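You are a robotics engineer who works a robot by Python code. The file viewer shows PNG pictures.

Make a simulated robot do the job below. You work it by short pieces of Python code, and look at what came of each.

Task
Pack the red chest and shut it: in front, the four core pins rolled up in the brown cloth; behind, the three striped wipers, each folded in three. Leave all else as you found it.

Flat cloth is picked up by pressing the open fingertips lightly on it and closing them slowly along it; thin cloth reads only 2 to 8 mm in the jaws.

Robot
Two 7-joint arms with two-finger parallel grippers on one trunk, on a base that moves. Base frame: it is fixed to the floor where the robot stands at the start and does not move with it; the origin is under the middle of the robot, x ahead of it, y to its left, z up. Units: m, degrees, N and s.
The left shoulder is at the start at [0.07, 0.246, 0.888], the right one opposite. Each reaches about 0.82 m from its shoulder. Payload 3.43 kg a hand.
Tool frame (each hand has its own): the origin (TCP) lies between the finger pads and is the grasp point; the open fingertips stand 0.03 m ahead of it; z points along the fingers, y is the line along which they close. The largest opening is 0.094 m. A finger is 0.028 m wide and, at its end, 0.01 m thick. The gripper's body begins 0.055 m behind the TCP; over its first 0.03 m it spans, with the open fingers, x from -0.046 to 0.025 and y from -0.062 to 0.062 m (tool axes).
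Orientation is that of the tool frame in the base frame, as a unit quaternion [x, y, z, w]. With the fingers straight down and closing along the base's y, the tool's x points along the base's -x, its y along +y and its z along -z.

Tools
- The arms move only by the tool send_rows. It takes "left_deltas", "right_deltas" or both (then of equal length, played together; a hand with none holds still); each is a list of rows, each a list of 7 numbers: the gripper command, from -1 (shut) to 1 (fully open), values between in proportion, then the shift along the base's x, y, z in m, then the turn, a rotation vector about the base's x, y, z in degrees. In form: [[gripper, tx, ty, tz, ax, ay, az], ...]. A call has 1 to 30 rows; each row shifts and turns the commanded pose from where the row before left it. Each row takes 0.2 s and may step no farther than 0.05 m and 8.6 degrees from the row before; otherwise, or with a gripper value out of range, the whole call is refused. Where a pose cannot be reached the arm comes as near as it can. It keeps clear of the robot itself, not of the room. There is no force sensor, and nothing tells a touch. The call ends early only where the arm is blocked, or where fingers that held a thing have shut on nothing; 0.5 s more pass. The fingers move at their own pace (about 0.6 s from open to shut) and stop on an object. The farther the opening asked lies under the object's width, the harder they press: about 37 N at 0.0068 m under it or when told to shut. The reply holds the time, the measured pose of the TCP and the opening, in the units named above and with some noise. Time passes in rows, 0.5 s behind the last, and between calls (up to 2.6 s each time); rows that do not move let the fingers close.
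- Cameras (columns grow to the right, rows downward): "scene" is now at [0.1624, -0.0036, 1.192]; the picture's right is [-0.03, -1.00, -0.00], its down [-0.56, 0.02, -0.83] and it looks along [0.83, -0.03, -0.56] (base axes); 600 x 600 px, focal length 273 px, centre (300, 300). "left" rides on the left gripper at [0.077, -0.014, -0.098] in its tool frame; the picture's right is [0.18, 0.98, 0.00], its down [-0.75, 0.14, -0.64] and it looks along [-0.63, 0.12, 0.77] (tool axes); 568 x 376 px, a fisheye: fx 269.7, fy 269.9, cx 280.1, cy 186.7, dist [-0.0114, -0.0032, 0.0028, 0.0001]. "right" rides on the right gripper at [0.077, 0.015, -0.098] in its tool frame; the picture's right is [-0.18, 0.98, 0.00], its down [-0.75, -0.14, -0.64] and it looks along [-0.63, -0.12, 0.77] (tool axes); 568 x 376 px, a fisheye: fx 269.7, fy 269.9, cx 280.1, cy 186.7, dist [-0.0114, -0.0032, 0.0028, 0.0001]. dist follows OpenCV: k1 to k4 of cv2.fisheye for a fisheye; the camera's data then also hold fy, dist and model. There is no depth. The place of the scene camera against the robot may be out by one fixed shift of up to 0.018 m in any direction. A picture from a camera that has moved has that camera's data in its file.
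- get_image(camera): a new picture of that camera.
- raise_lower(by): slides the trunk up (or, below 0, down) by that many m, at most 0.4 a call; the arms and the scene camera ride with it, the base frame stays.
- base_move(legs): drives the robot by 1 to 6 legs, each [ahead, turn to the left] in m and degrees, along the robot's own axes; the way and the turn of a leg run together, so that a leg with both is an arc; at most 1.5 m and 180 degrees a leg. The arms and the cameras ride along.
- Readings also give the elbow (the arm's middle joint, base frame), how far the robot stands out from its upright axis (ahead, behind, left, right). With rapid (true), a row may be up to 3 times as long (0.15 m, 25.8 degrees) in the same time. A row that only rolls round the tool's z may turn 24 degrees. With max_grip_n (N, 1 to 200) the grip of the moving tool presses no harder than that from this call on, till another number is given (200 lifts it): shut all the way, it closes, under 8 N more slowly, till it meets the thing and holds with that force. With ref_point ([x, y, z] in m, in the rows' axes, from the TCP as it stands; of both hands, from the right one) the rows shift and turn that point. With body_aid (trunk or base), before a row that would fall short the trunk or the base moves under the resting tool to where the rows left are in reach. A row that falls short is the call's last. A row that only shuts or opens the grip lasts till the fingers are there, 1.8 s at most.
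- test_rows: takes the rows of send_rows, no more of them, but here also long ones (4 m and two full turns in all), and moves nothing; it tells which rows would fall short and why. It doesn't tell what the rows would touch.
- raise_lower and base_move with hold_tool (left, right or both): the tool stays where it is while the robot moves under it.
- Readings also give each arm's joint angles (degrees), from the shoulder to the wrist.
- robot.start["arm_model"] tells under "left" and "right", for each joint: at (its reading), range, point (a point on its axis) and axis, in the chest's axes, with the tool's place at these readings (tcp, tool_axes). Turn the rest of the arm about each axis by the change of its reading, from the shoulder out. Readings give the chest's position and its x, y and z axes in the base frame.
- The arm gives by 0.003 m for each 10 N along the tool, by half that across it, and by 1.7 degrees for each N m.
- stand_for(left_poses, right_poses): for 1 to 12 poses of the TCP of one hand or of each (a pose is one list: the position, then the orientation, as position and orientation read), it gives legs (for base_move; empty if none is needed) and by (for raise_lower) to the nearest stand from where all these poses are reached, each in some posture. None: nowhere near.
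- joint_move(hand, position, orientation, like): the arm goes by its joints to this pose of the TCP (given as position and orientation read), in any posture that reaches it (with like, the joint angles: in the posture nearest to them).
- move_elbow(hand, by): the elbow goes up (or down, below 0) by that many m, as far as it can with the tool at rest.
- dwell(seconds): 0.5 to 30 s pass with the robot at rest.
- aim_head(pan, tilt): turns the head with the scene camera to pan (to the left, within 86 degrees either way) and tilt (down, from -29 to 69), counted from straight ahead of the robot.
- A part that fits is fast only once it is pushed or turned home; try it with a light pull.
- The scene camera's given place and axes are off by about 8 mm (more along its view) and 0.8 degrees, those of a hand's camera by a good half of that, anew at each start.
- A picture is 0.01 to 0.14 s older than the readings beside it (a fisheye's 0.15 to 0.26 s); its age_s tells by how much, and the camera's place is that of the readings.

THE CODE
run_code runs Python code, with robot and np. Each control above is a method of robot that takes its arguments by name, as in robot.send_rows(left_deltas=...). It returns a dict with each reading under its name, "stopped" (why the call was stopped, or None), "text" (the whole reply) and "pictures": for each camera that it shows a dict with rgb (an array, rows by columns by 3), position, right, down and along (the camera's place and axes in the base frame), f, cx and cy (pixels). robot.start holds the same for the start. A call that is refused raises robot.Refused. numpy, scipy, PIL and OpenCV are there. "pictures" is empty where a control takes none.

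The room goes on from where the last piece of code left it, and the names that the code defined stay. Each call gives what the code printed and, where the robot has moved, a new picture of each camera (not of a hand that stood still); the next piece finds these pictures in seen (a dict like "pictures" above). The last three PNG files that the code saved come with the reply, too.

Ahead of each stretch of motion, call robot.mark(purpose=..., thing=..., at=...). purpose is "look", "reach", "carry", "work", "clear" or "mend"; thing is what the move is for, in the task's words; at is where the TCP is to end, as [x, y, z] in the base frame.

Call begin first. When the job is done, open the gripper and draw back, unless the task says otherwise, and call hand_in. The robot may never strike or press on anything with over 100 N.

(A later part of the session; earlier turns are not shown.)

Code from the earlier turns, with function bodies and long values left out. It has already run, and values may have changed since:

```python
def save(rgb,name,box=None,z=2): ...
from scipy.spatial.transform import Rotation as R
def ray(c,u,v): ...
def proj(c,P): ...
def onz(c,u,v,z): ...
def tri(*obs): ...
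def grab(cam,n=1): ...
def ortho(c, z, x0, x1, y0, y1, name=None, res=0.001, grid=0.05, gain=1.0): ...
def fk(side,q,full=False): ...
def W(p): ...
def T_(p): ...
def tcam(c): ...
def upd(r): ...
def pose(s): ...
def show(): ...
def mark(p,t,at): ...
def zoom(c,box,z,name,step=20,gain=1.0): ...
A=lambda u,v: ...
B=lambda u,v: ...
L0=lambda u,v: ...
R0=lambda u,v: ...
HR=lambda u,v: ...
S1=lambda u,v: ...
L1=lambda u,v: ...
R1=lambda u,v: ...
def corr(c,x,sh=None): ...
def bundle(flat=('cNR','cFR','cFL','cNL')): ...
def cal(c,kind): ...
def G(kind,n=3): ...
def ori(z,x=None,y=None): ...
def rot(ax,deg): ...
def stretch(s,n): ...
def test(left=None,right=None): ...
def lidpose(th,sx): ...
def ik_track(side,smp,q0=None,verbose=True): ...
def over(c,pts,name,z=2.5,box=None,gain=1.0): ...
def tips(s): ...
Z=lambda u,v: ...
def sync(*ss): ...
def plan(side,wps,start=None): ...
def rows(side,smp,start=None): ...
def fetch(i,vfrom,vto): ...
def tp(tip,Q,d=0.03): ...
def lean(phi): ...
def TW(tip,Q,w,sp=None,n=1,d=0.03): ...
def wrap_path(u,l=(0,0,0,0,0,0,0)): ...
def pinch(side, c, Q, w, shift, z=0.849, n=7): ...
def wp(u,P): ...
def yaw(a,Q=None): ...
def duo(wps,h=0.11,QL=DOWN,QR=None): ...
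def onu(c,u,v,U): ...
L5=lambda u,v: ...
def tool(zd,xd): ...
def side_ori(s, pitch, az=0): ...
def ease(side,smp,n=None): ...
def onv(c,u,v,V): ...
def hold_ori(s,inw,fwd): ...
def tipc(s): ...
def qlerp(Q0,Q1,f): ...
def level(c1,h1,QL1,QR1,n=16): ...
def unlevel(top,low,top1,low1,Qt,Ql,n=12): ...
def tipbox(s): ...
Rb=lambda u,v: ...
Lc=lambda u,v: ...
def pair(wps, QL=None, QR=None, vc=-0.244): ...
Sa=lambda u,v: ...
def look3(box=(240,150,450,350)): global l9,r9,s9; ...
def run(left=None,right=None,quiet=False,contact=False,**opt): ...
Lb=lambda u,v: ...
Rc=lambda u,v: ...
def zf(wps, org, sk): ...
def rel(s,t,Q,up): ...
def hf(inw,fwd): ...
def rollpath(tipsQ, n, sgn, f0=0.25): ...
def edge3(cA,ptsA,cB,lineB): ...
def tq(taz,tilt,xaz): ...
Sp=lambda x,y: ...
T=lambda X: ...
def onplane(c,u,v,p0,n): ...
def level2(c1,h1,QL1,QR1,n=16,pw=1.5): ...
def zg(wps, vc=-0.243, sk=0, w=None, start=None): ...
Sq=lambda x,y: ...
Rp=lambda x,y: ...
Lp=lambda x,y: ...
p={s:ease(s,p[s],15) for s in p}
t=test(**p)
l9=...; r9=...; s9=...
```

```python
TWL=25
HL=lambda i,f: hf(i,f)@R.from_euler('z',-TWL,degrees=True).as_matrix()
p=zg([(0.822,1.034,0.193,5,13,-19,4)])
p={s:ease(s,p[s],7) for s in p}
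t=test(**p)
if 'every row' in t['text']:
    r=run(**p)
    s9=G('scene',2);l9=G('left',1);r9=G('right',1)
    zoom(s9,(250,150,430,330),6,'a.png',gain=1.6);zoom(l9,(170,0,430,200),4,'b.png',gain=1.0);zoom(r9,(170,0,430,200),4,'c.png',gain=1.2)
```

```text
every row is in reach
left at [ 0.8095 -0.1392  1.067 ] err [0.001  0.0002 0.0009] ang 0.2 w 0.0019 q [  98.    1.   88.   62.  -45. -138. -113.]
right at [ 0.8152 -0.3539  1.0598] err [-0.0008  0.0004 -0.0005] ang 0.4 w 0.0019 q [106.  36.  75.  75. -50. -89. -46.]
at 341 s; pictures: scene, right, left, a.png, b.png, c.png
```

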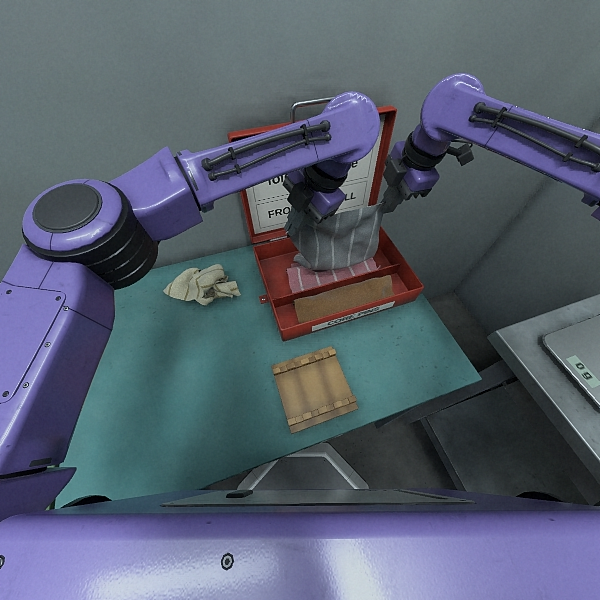

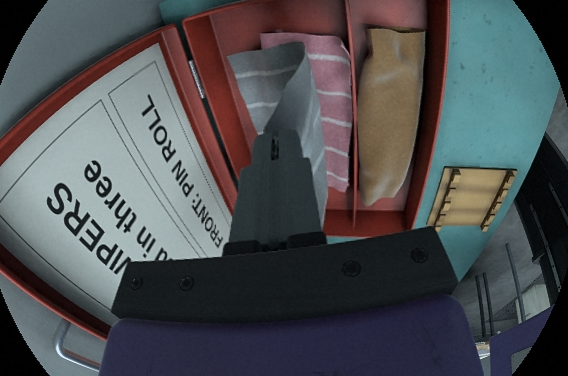

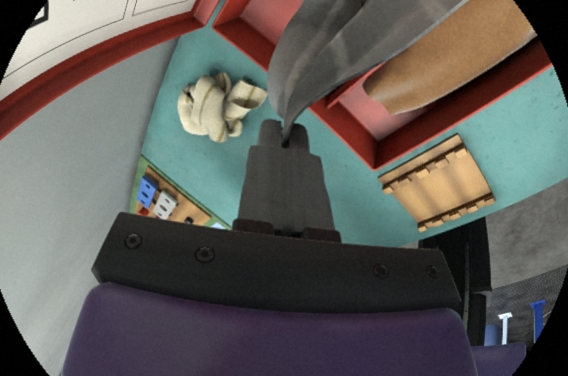

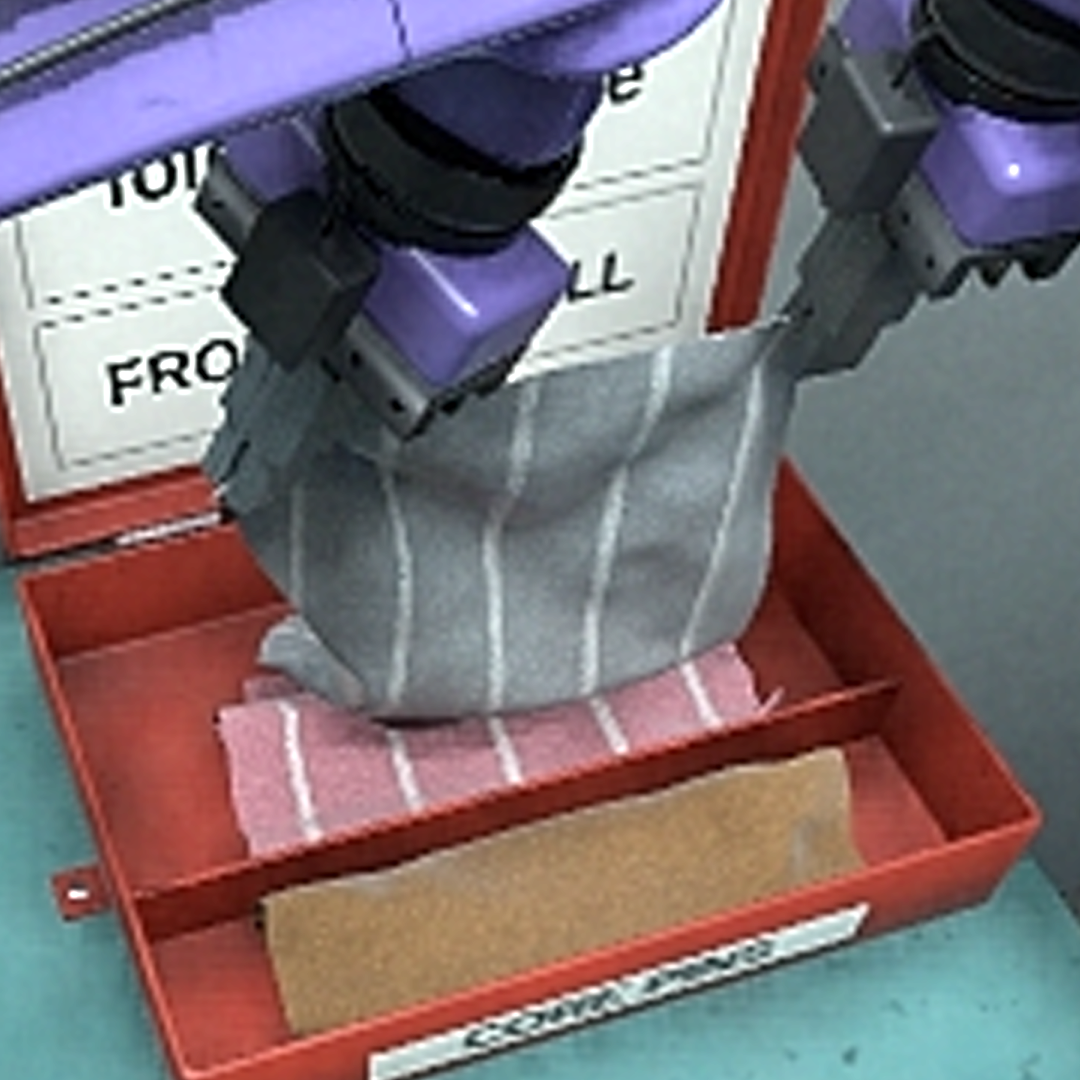

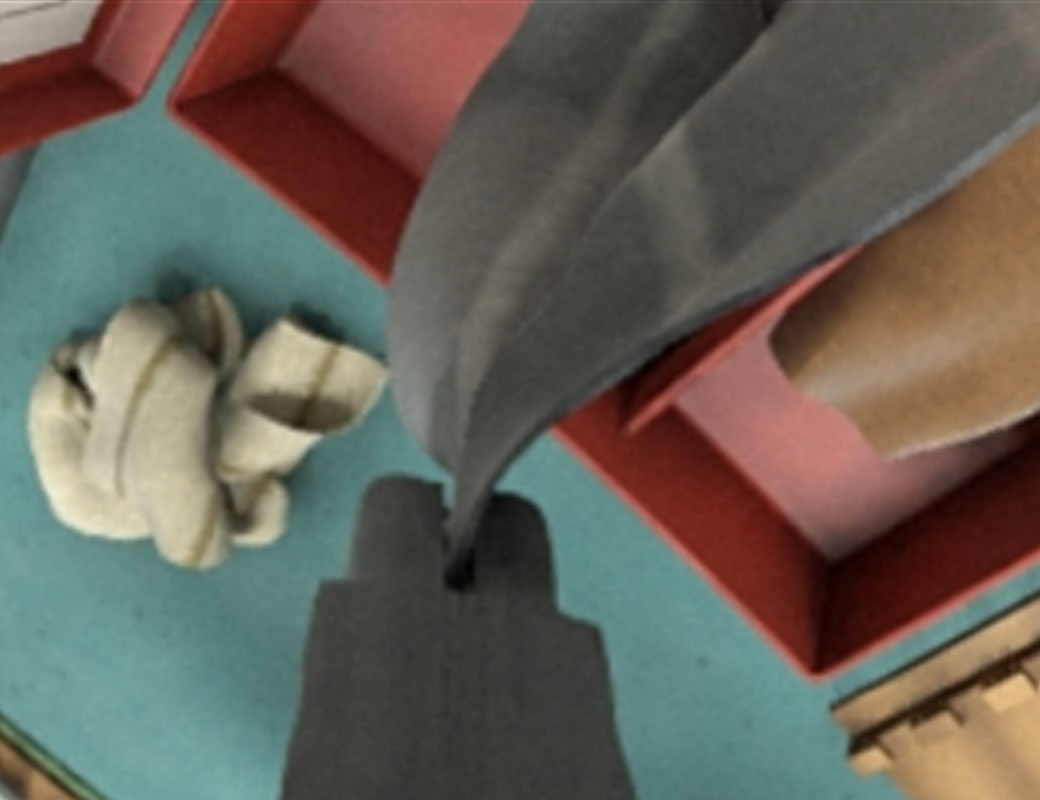

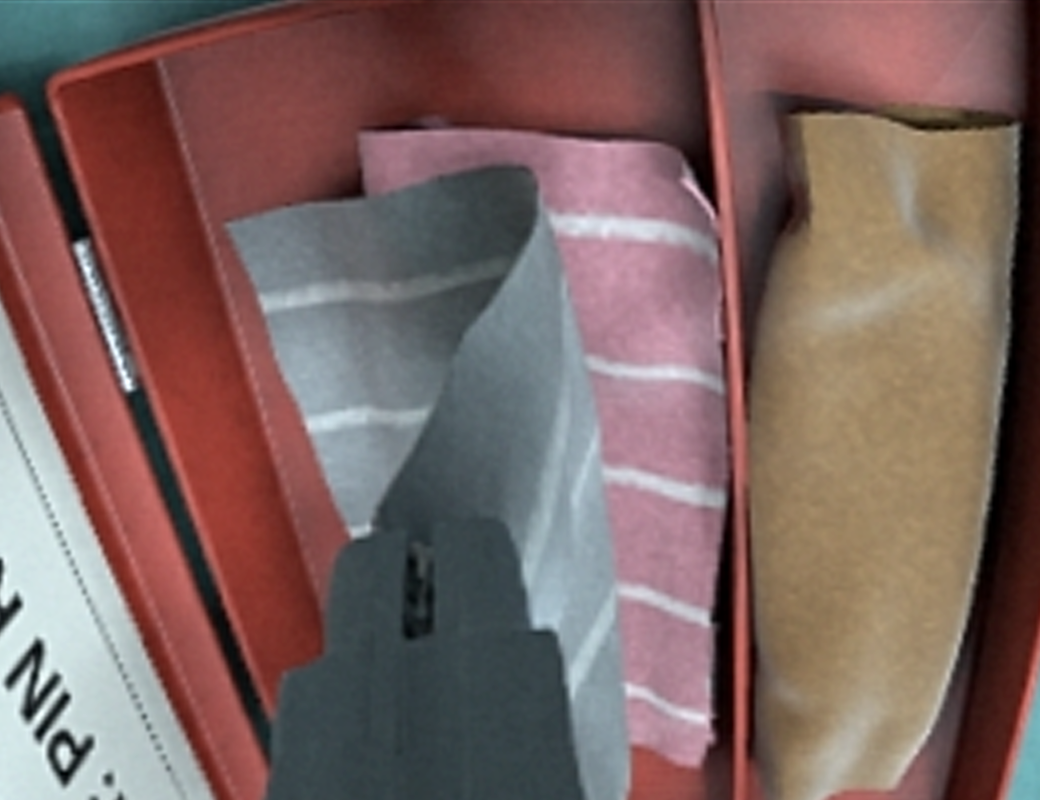

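```python
TWL=30
p=zg([(0.85,1.07,0.193,2,20,-19,4),(0.875,1.098,0.193,2,26,-19,4),(0.893,1.118,0.193,2,31,-18,4)])
p={s:ease(s,p[s],9) for s in p}
t=test(**p)
if 'every row' in t['text']:
    mark('mend','grey striped wiper, its tucked side',p['left'][-1][0])
    r=run(**p)
    s9=G('scene',2);l9=G('left',1);r9=G('right',1)
    zoom(s9,(250,130,430,310),6,'a.png',gain=1.6);zoom(l9,(170,0,430,200),4,'b.png',gain=1.0);zoom(r9,(170,0,430,200),4,'c.png',gain=1.2)
```

```text
every row is in reach
left at [ 0.8701 -0.1398  1.1444] err [ 0.0007 -0.0002  0.0009] ang 0.2 w 0.0019 q [ 104.   -0.   89.   57.  -62. -134. -116.]
right at [ 0.8783 -0.3539  1.1406] err [-0.0008  0.0004 -0.0005] ang 0.4 w 0.0019 q [107.  33.  82.  68. -60. -77. -52.]
at 344 s; pictures: scene, right, left, a.png, b.png, c.png
```

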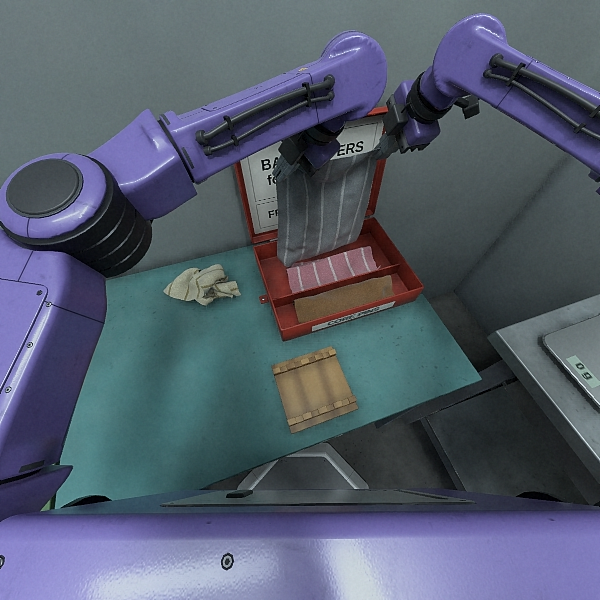

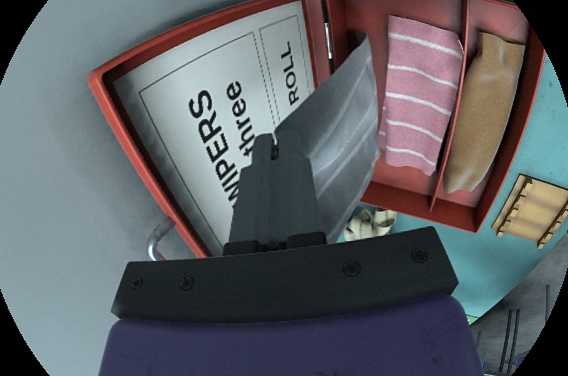

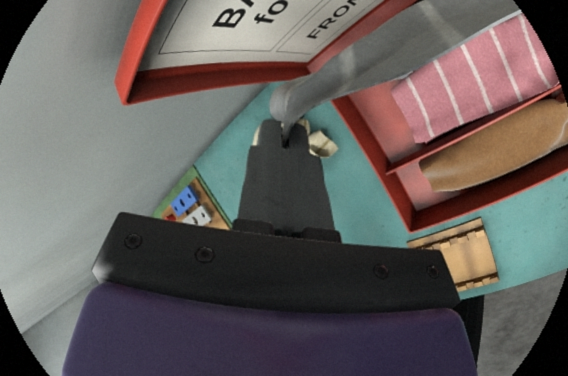

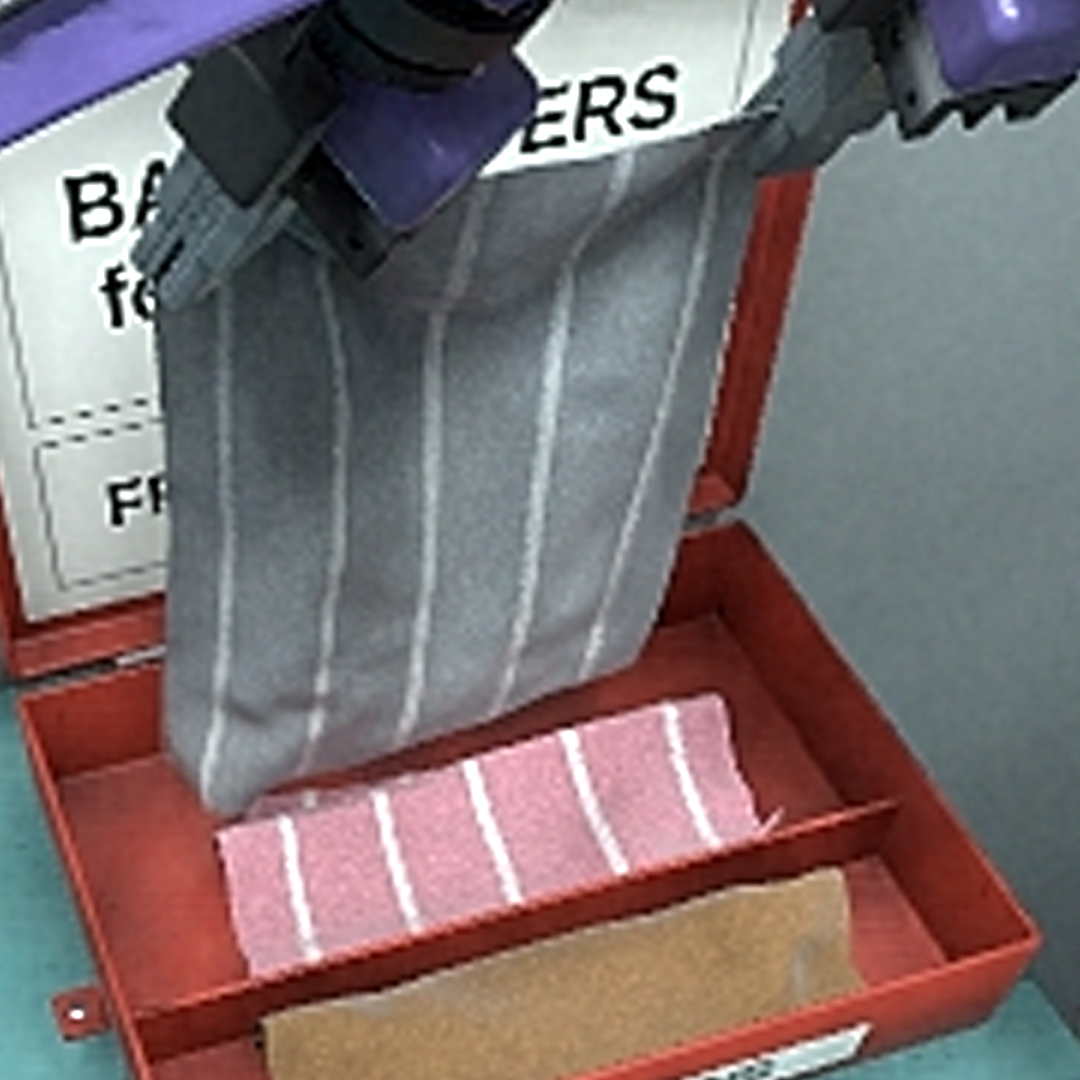

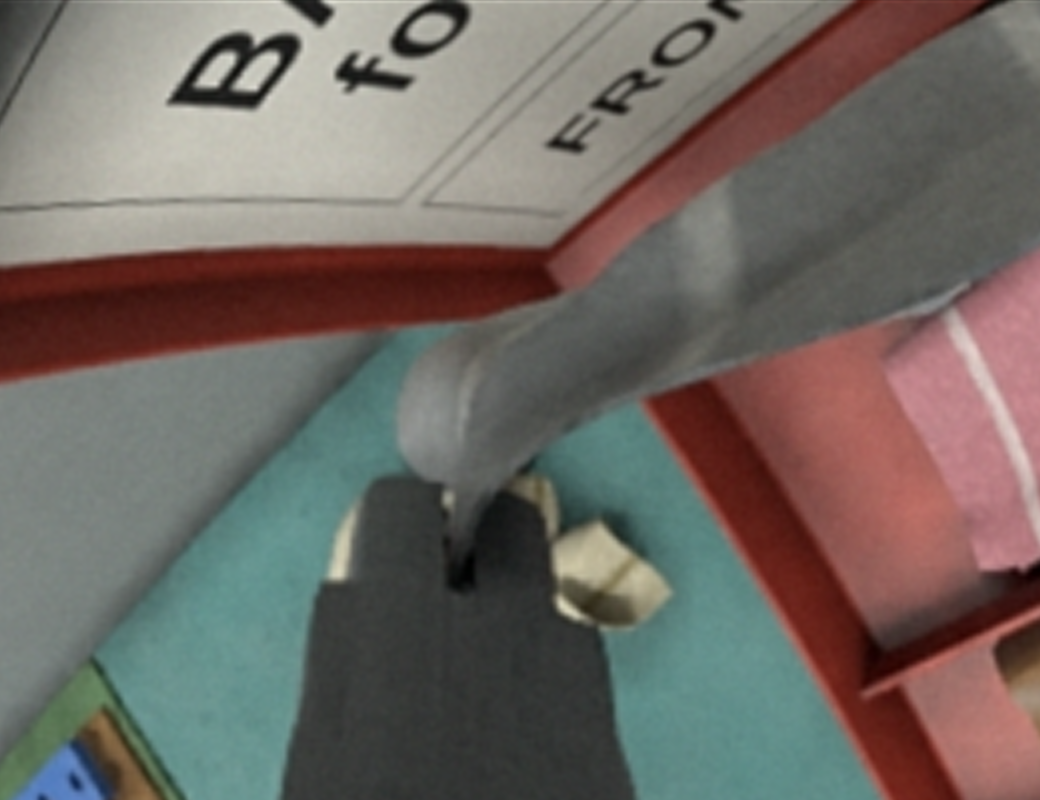

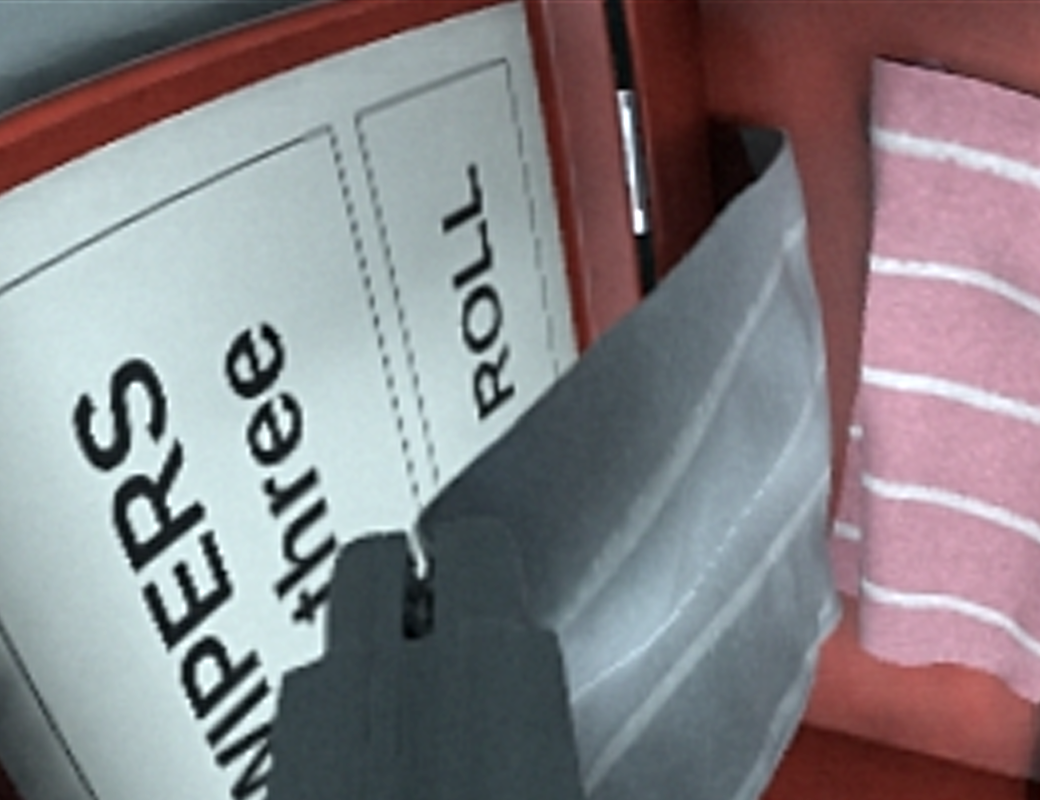

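```python
TWL=38
p=zg([(0.878,1.095,0.193,3,25,-19,4),(0.850,1.066,0.193,3,17,-19,4),(0.824,1.036,0.193,3,10,-19,4)])
p={s:ease(s,p[s],11) for s in p}
t=test(**p)
if 'every row' in t['text']:
    mark('work','grey striped wiper, folded in three',p['left'][-1][0])
    r=run(**p)
    s9=G('scene',2);l9=G('left',1);r9=G('right',1)
    zoom(s9,(250,150,430,330),6,'a.png',gain=1.6);zoom(l9,(170,0,430,200),4,'b.png',gain=1.0);zoom(r9,(170,0,430,200),4,'c.png',gain=1.2)
```

```text
every row is in reach
left at [ 0.81   -0.1407  1.0684] err [0.0004 0.0002 0.0006] ang 0.1 w 0.0019 q [  99.   -0.   86.   59.  -42. -138. -104.]
right at [ 0.8182 -0.3539  1.0619] err [-0.0011  0.0004 -0.0007] ang 0.5 w 0.0019 q [105.  33.  76.  70. -47. -94. -46.]
at 348 s; pictures: scene, right, left, a.png, b.png, c.png
```

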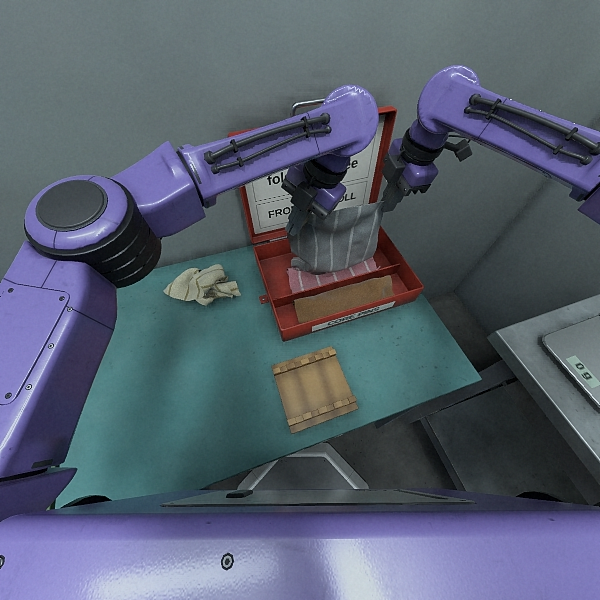

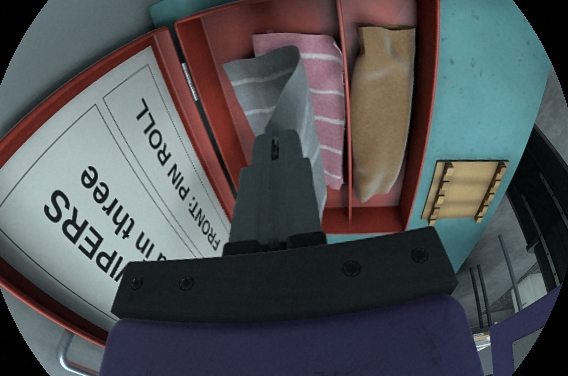

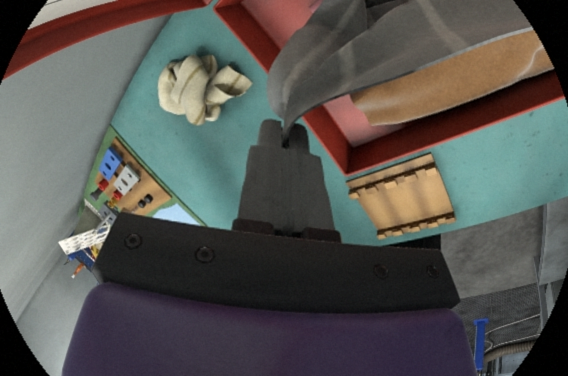

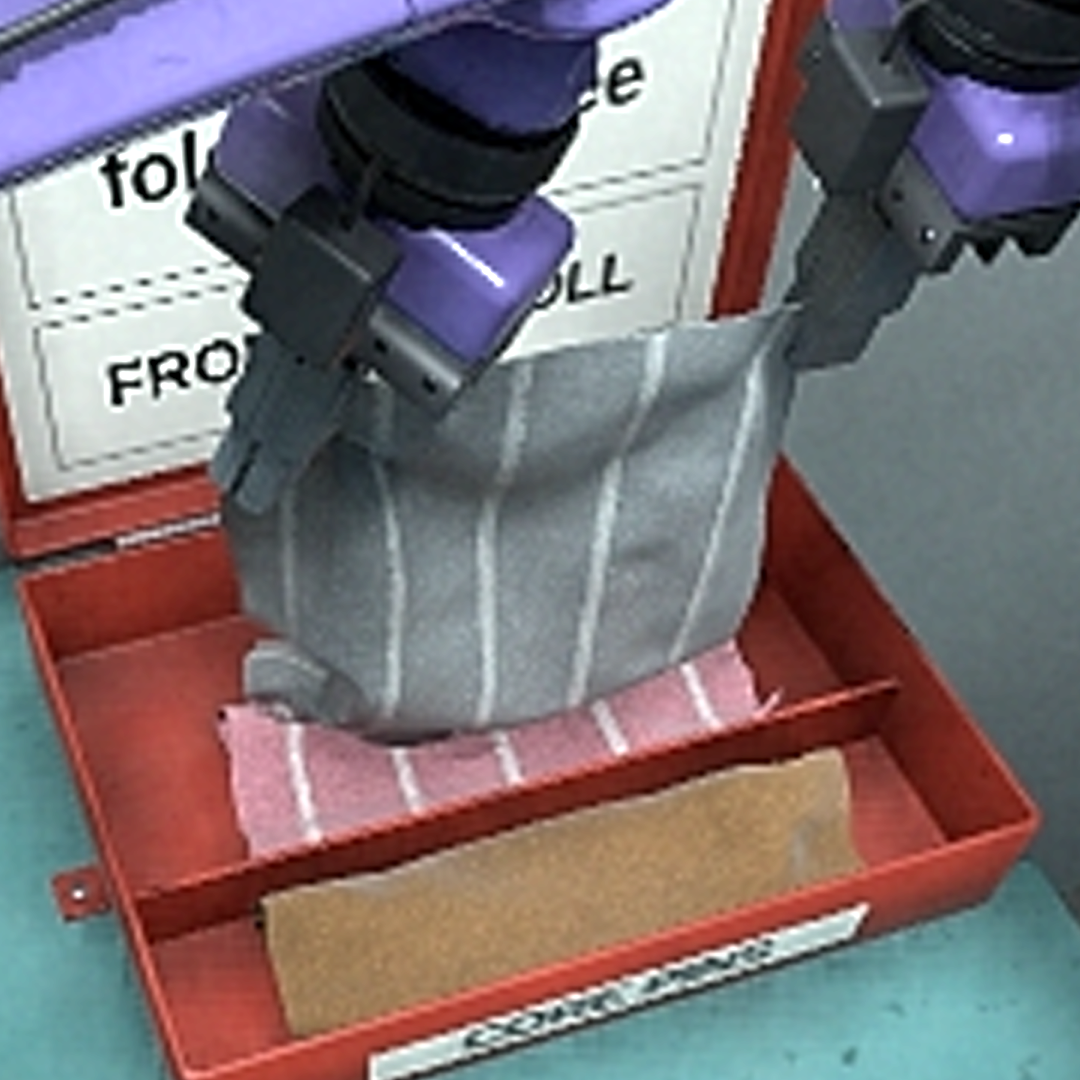

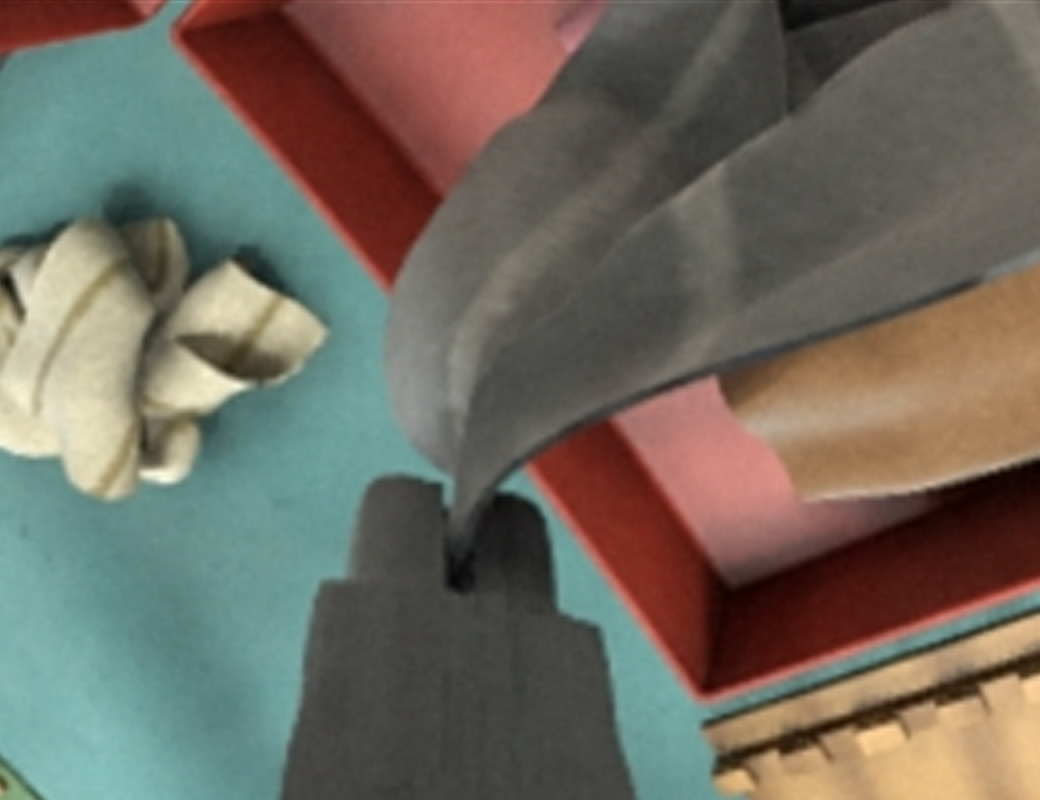

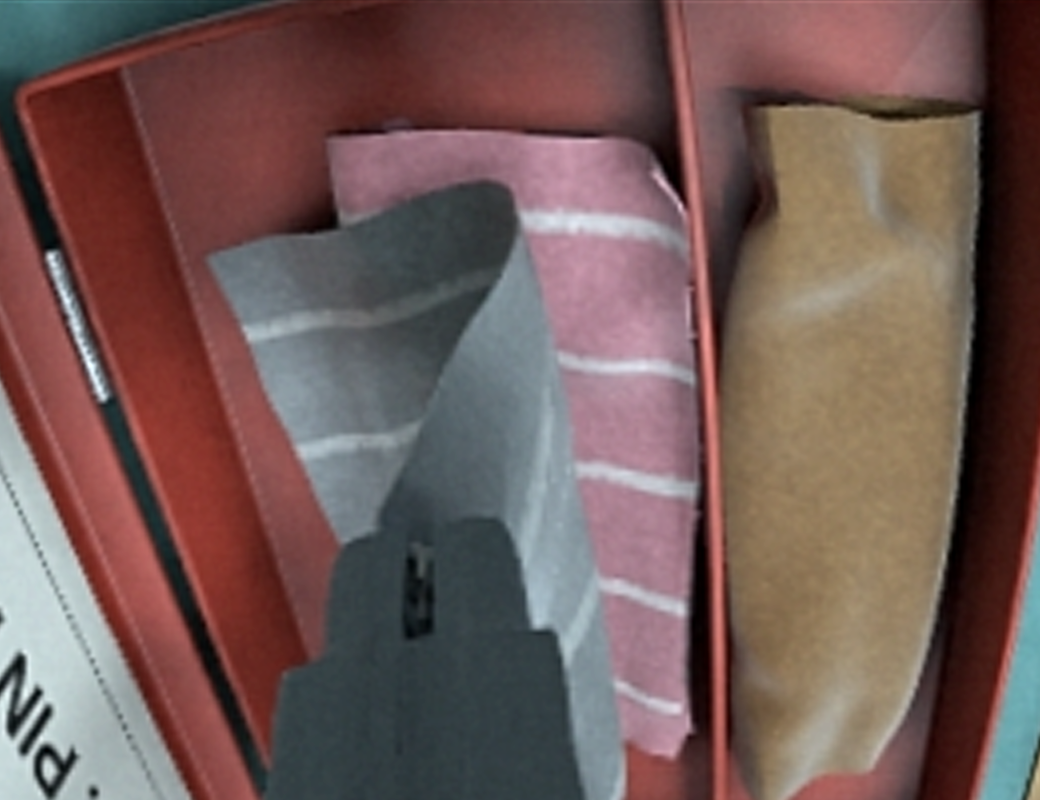

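```python
s9=G('scene',10)
zoom(s9,(275,230,335,290),18,'a.png',gain=2.0)
l9=G('left',4);zoom(l9,(260,0,440,110),6,'b.png',gain=1.7)
```

```text
at 348 s; pictures: a.png, b.png
```

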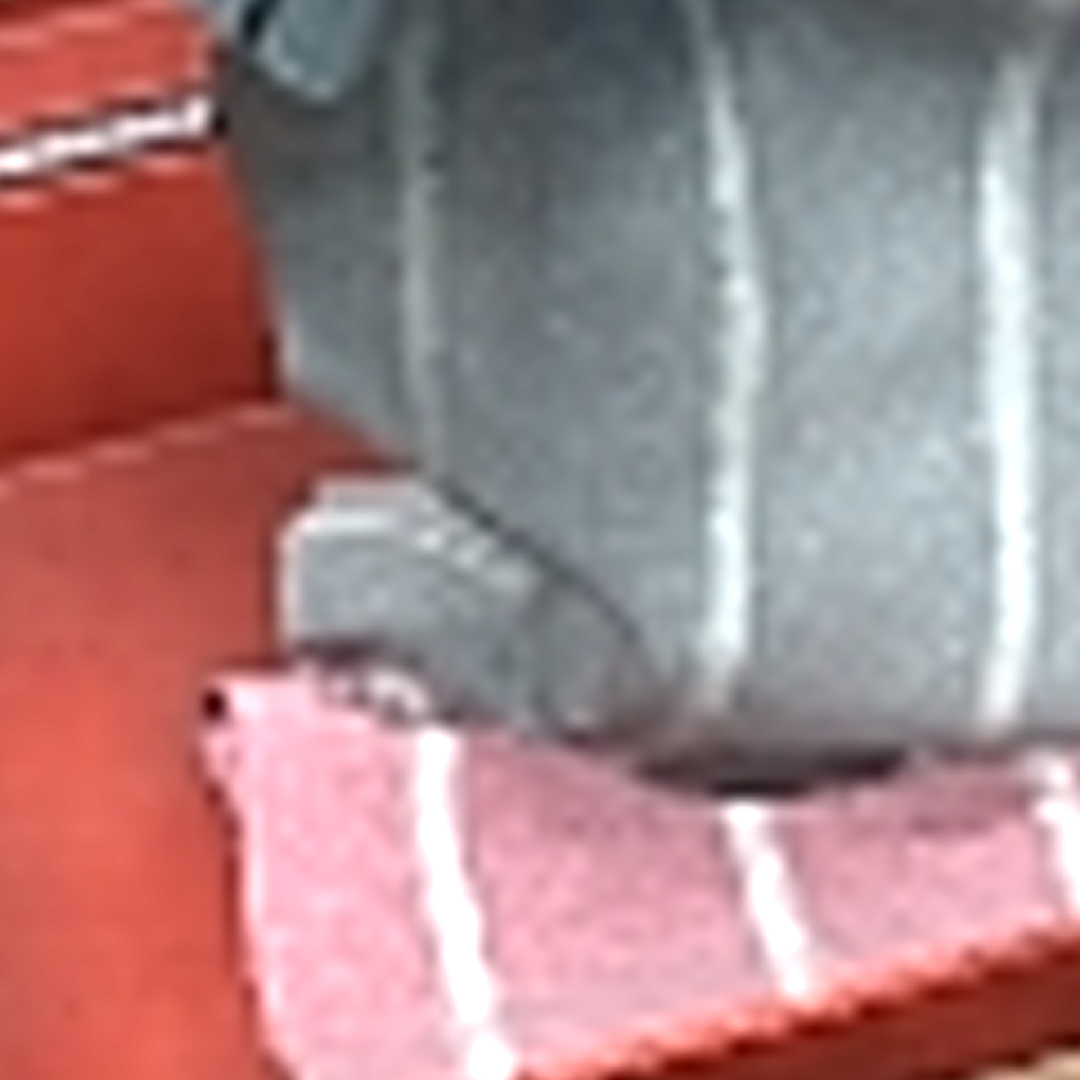

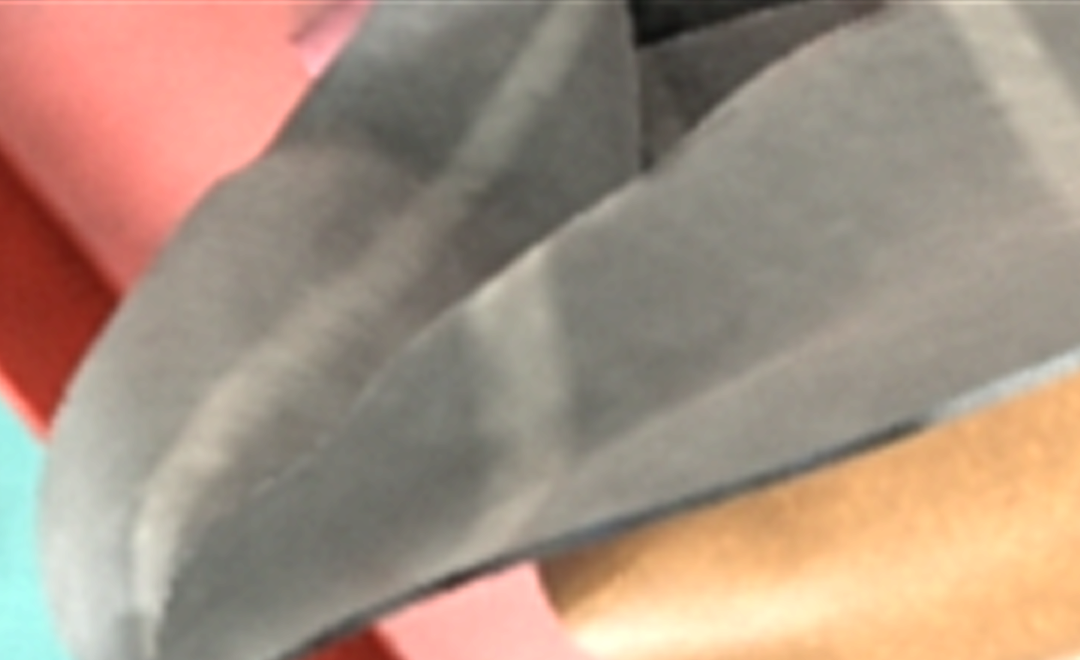

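```python
TWL=28
p=zg([(0.826,1.10,0.193,3,14,-18,4),(0.812,1.160,0.193,3,19,-17,4),(0.800,1.166,0.193,1,20,-17,4)])
p={s:ease(s,p[s],11) for s in p}
t=test(**p)
if 'every row' in t['text']:
    mark('mend','grey striped wiper, its tucked corner',p['left'][-1][0])
    r=run(**p)
    s9=G('scene',1);l9=G('left',1);r9=G('right',1)
    zoom(s9,(250,130,440,320),5.6,'a.png',gain=1.6);zoom(l9,(200,0,460,200),4,'b.png',gain=1.0);zoom(r9,(170,0,430,200),4,'c.png',gain=1.2)
```

```text
every row is in reach
left at [ 0.7824 -0.1394  1.1961] err [ 0.0002 -0.0003  0.0004] ang 0.4 w 0.0019 q [ 119.    0.   81.   65.  -29. -140. -108.]
right at [ 0.7891 -0.3542  1.1912] err [-0.0016  0.0001 -0.0002] ang 0.2 w 0.0019 q [118.  41.  80.  80. -44. -98. -40.]
at 351 s; pictures: scene, right, left, a.png, b.png, c.png
```

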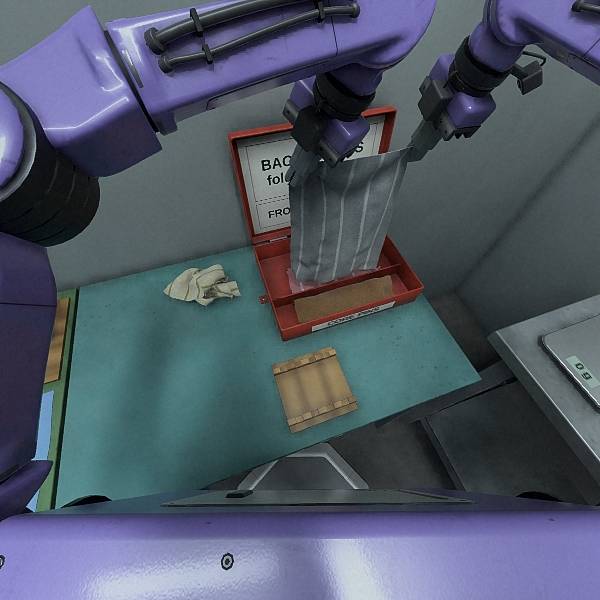

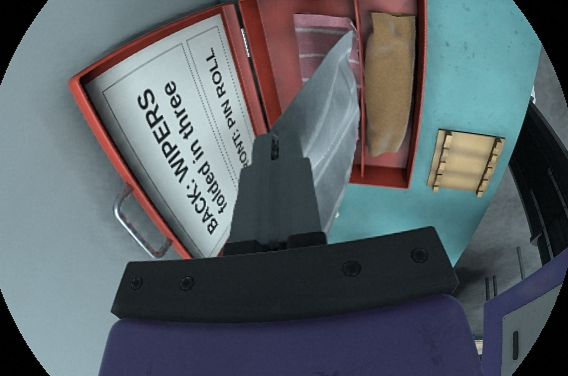

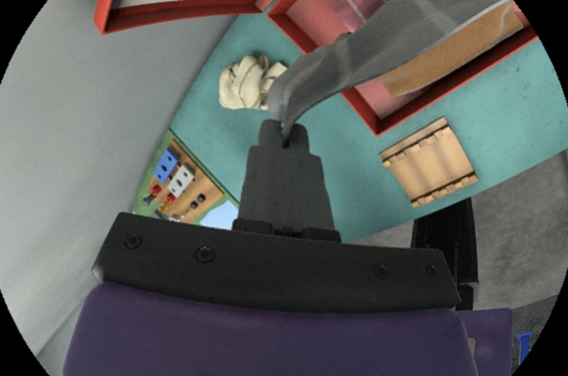

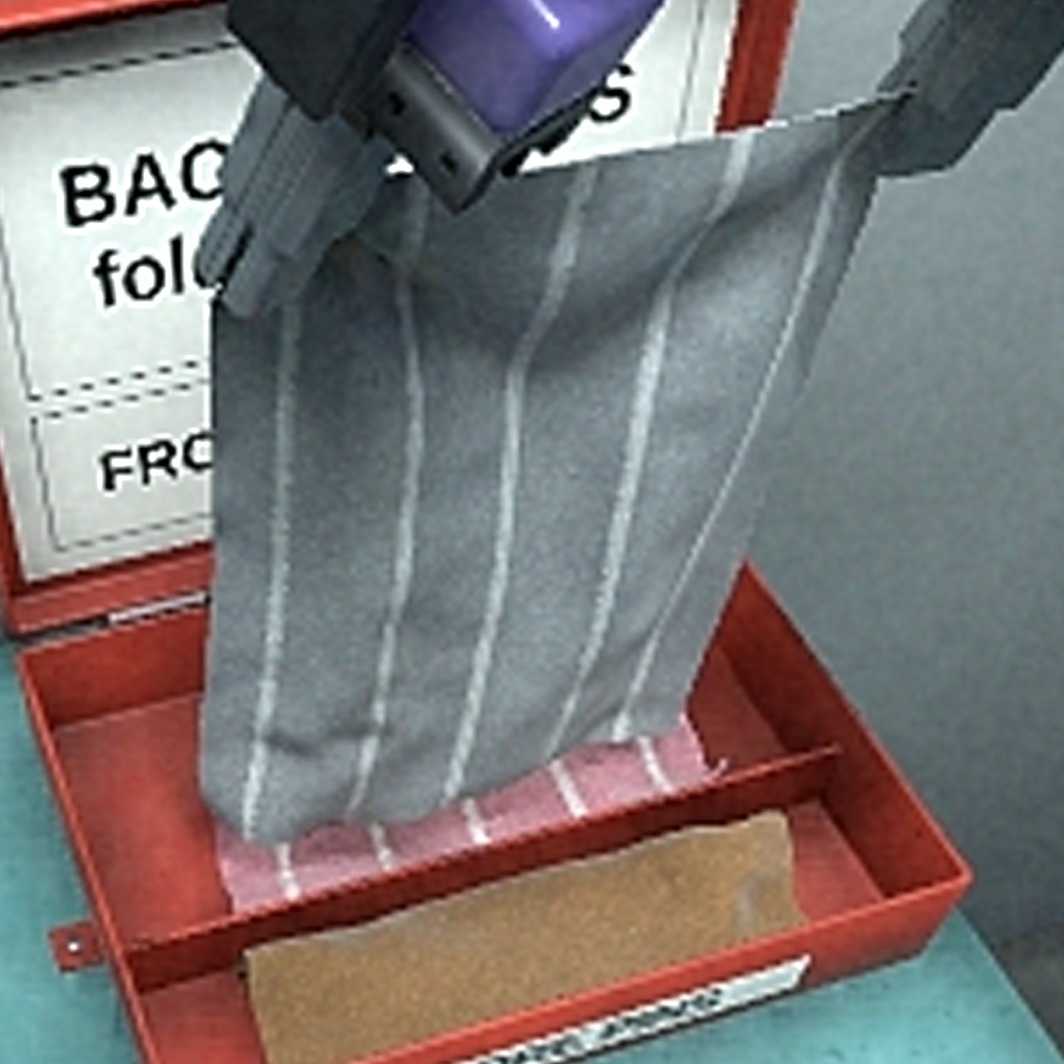

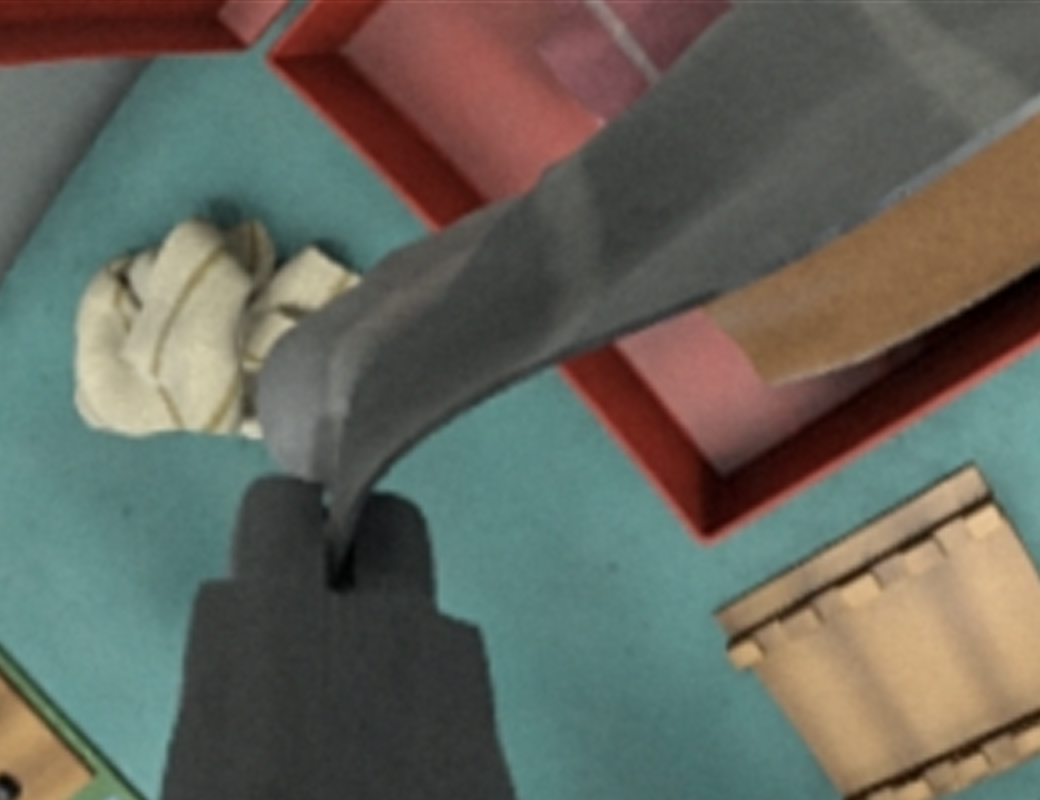

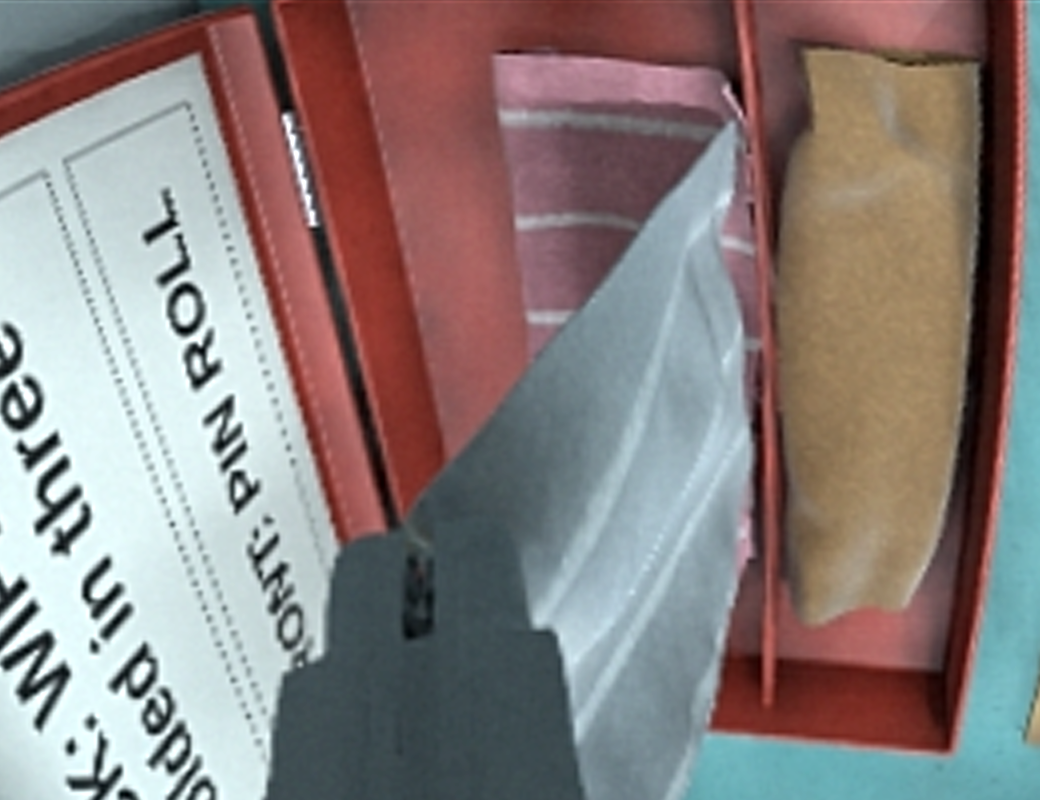

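```python
Sq=lambda x,y:(s9,250+x/5.6,130+y/5.6);Rp=lambda x,y:(r9,170+x/4,y/4)
for a,b in[((683,715),(737,122)),((622,738),(727,200)),((552,757),(738,305)),((452,802),(750,432))]: print(tri(Sq(*a),Rp(*b)))
TWL=22
p=zg([(0.809,1.141,0.193,2,20,-16,4),(0.832,1.126,0.193,2,22,-15,4),(0.860,1.104,0.193,2,25,-14,5),(0.890,1.072,0.193,2,28,-12,6),(0.916,1.036,0.193,2,31,-10,7)])
p={s:ease(s,p[s],15) for s in p}
t=test(**p)
if 'every row' in t['text']:
    mark('work','grey striped wiper, folded in three',p['left'][-1][0])
    r=run(**p)
    s9=G('scene',2);l9=G('left',1);r9=G('right',1)
    zoom(s9,(250,150,430,330),6,'a.png',gain=1.6);zoom(l9,(200,0,460,200),4,'b.png',gain=1.0);zoom(r9,(200,0,460,200),4,'c.png',gain=1.2)
```

```text
(array([ 0.7927, -0.3509,  0.8885]), [0.0116, 0.0116])
(array([ 0.7975, -0.3206,  0.8802]), [0.0086, 0.0086])
(array([ 0.7945, -0.2809,  0.8863]), [0.0071, 0.0071])
(array([ 0.7897, -0.2266,  0.8844]), [0.0037, 0.0037])
every row is in reach
left at [ 0.8957 -0.1365  1.0624] err [ 0.0012 -0.0002  0.0008] ang 0.3 w 0.0019 q [  97.    6.   86.   64.  -77. -113. -132.]
right at [ 0.9016 -0.3547  1.0583] err [-0.0009  0.0002 -0.0002] ang 0.5 w 0.0019 q [ 98.  30.  82.  63. -64. -68. -60.]
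at 357 s; pictures: scene, right, left, a.png, b.png, c.png
```

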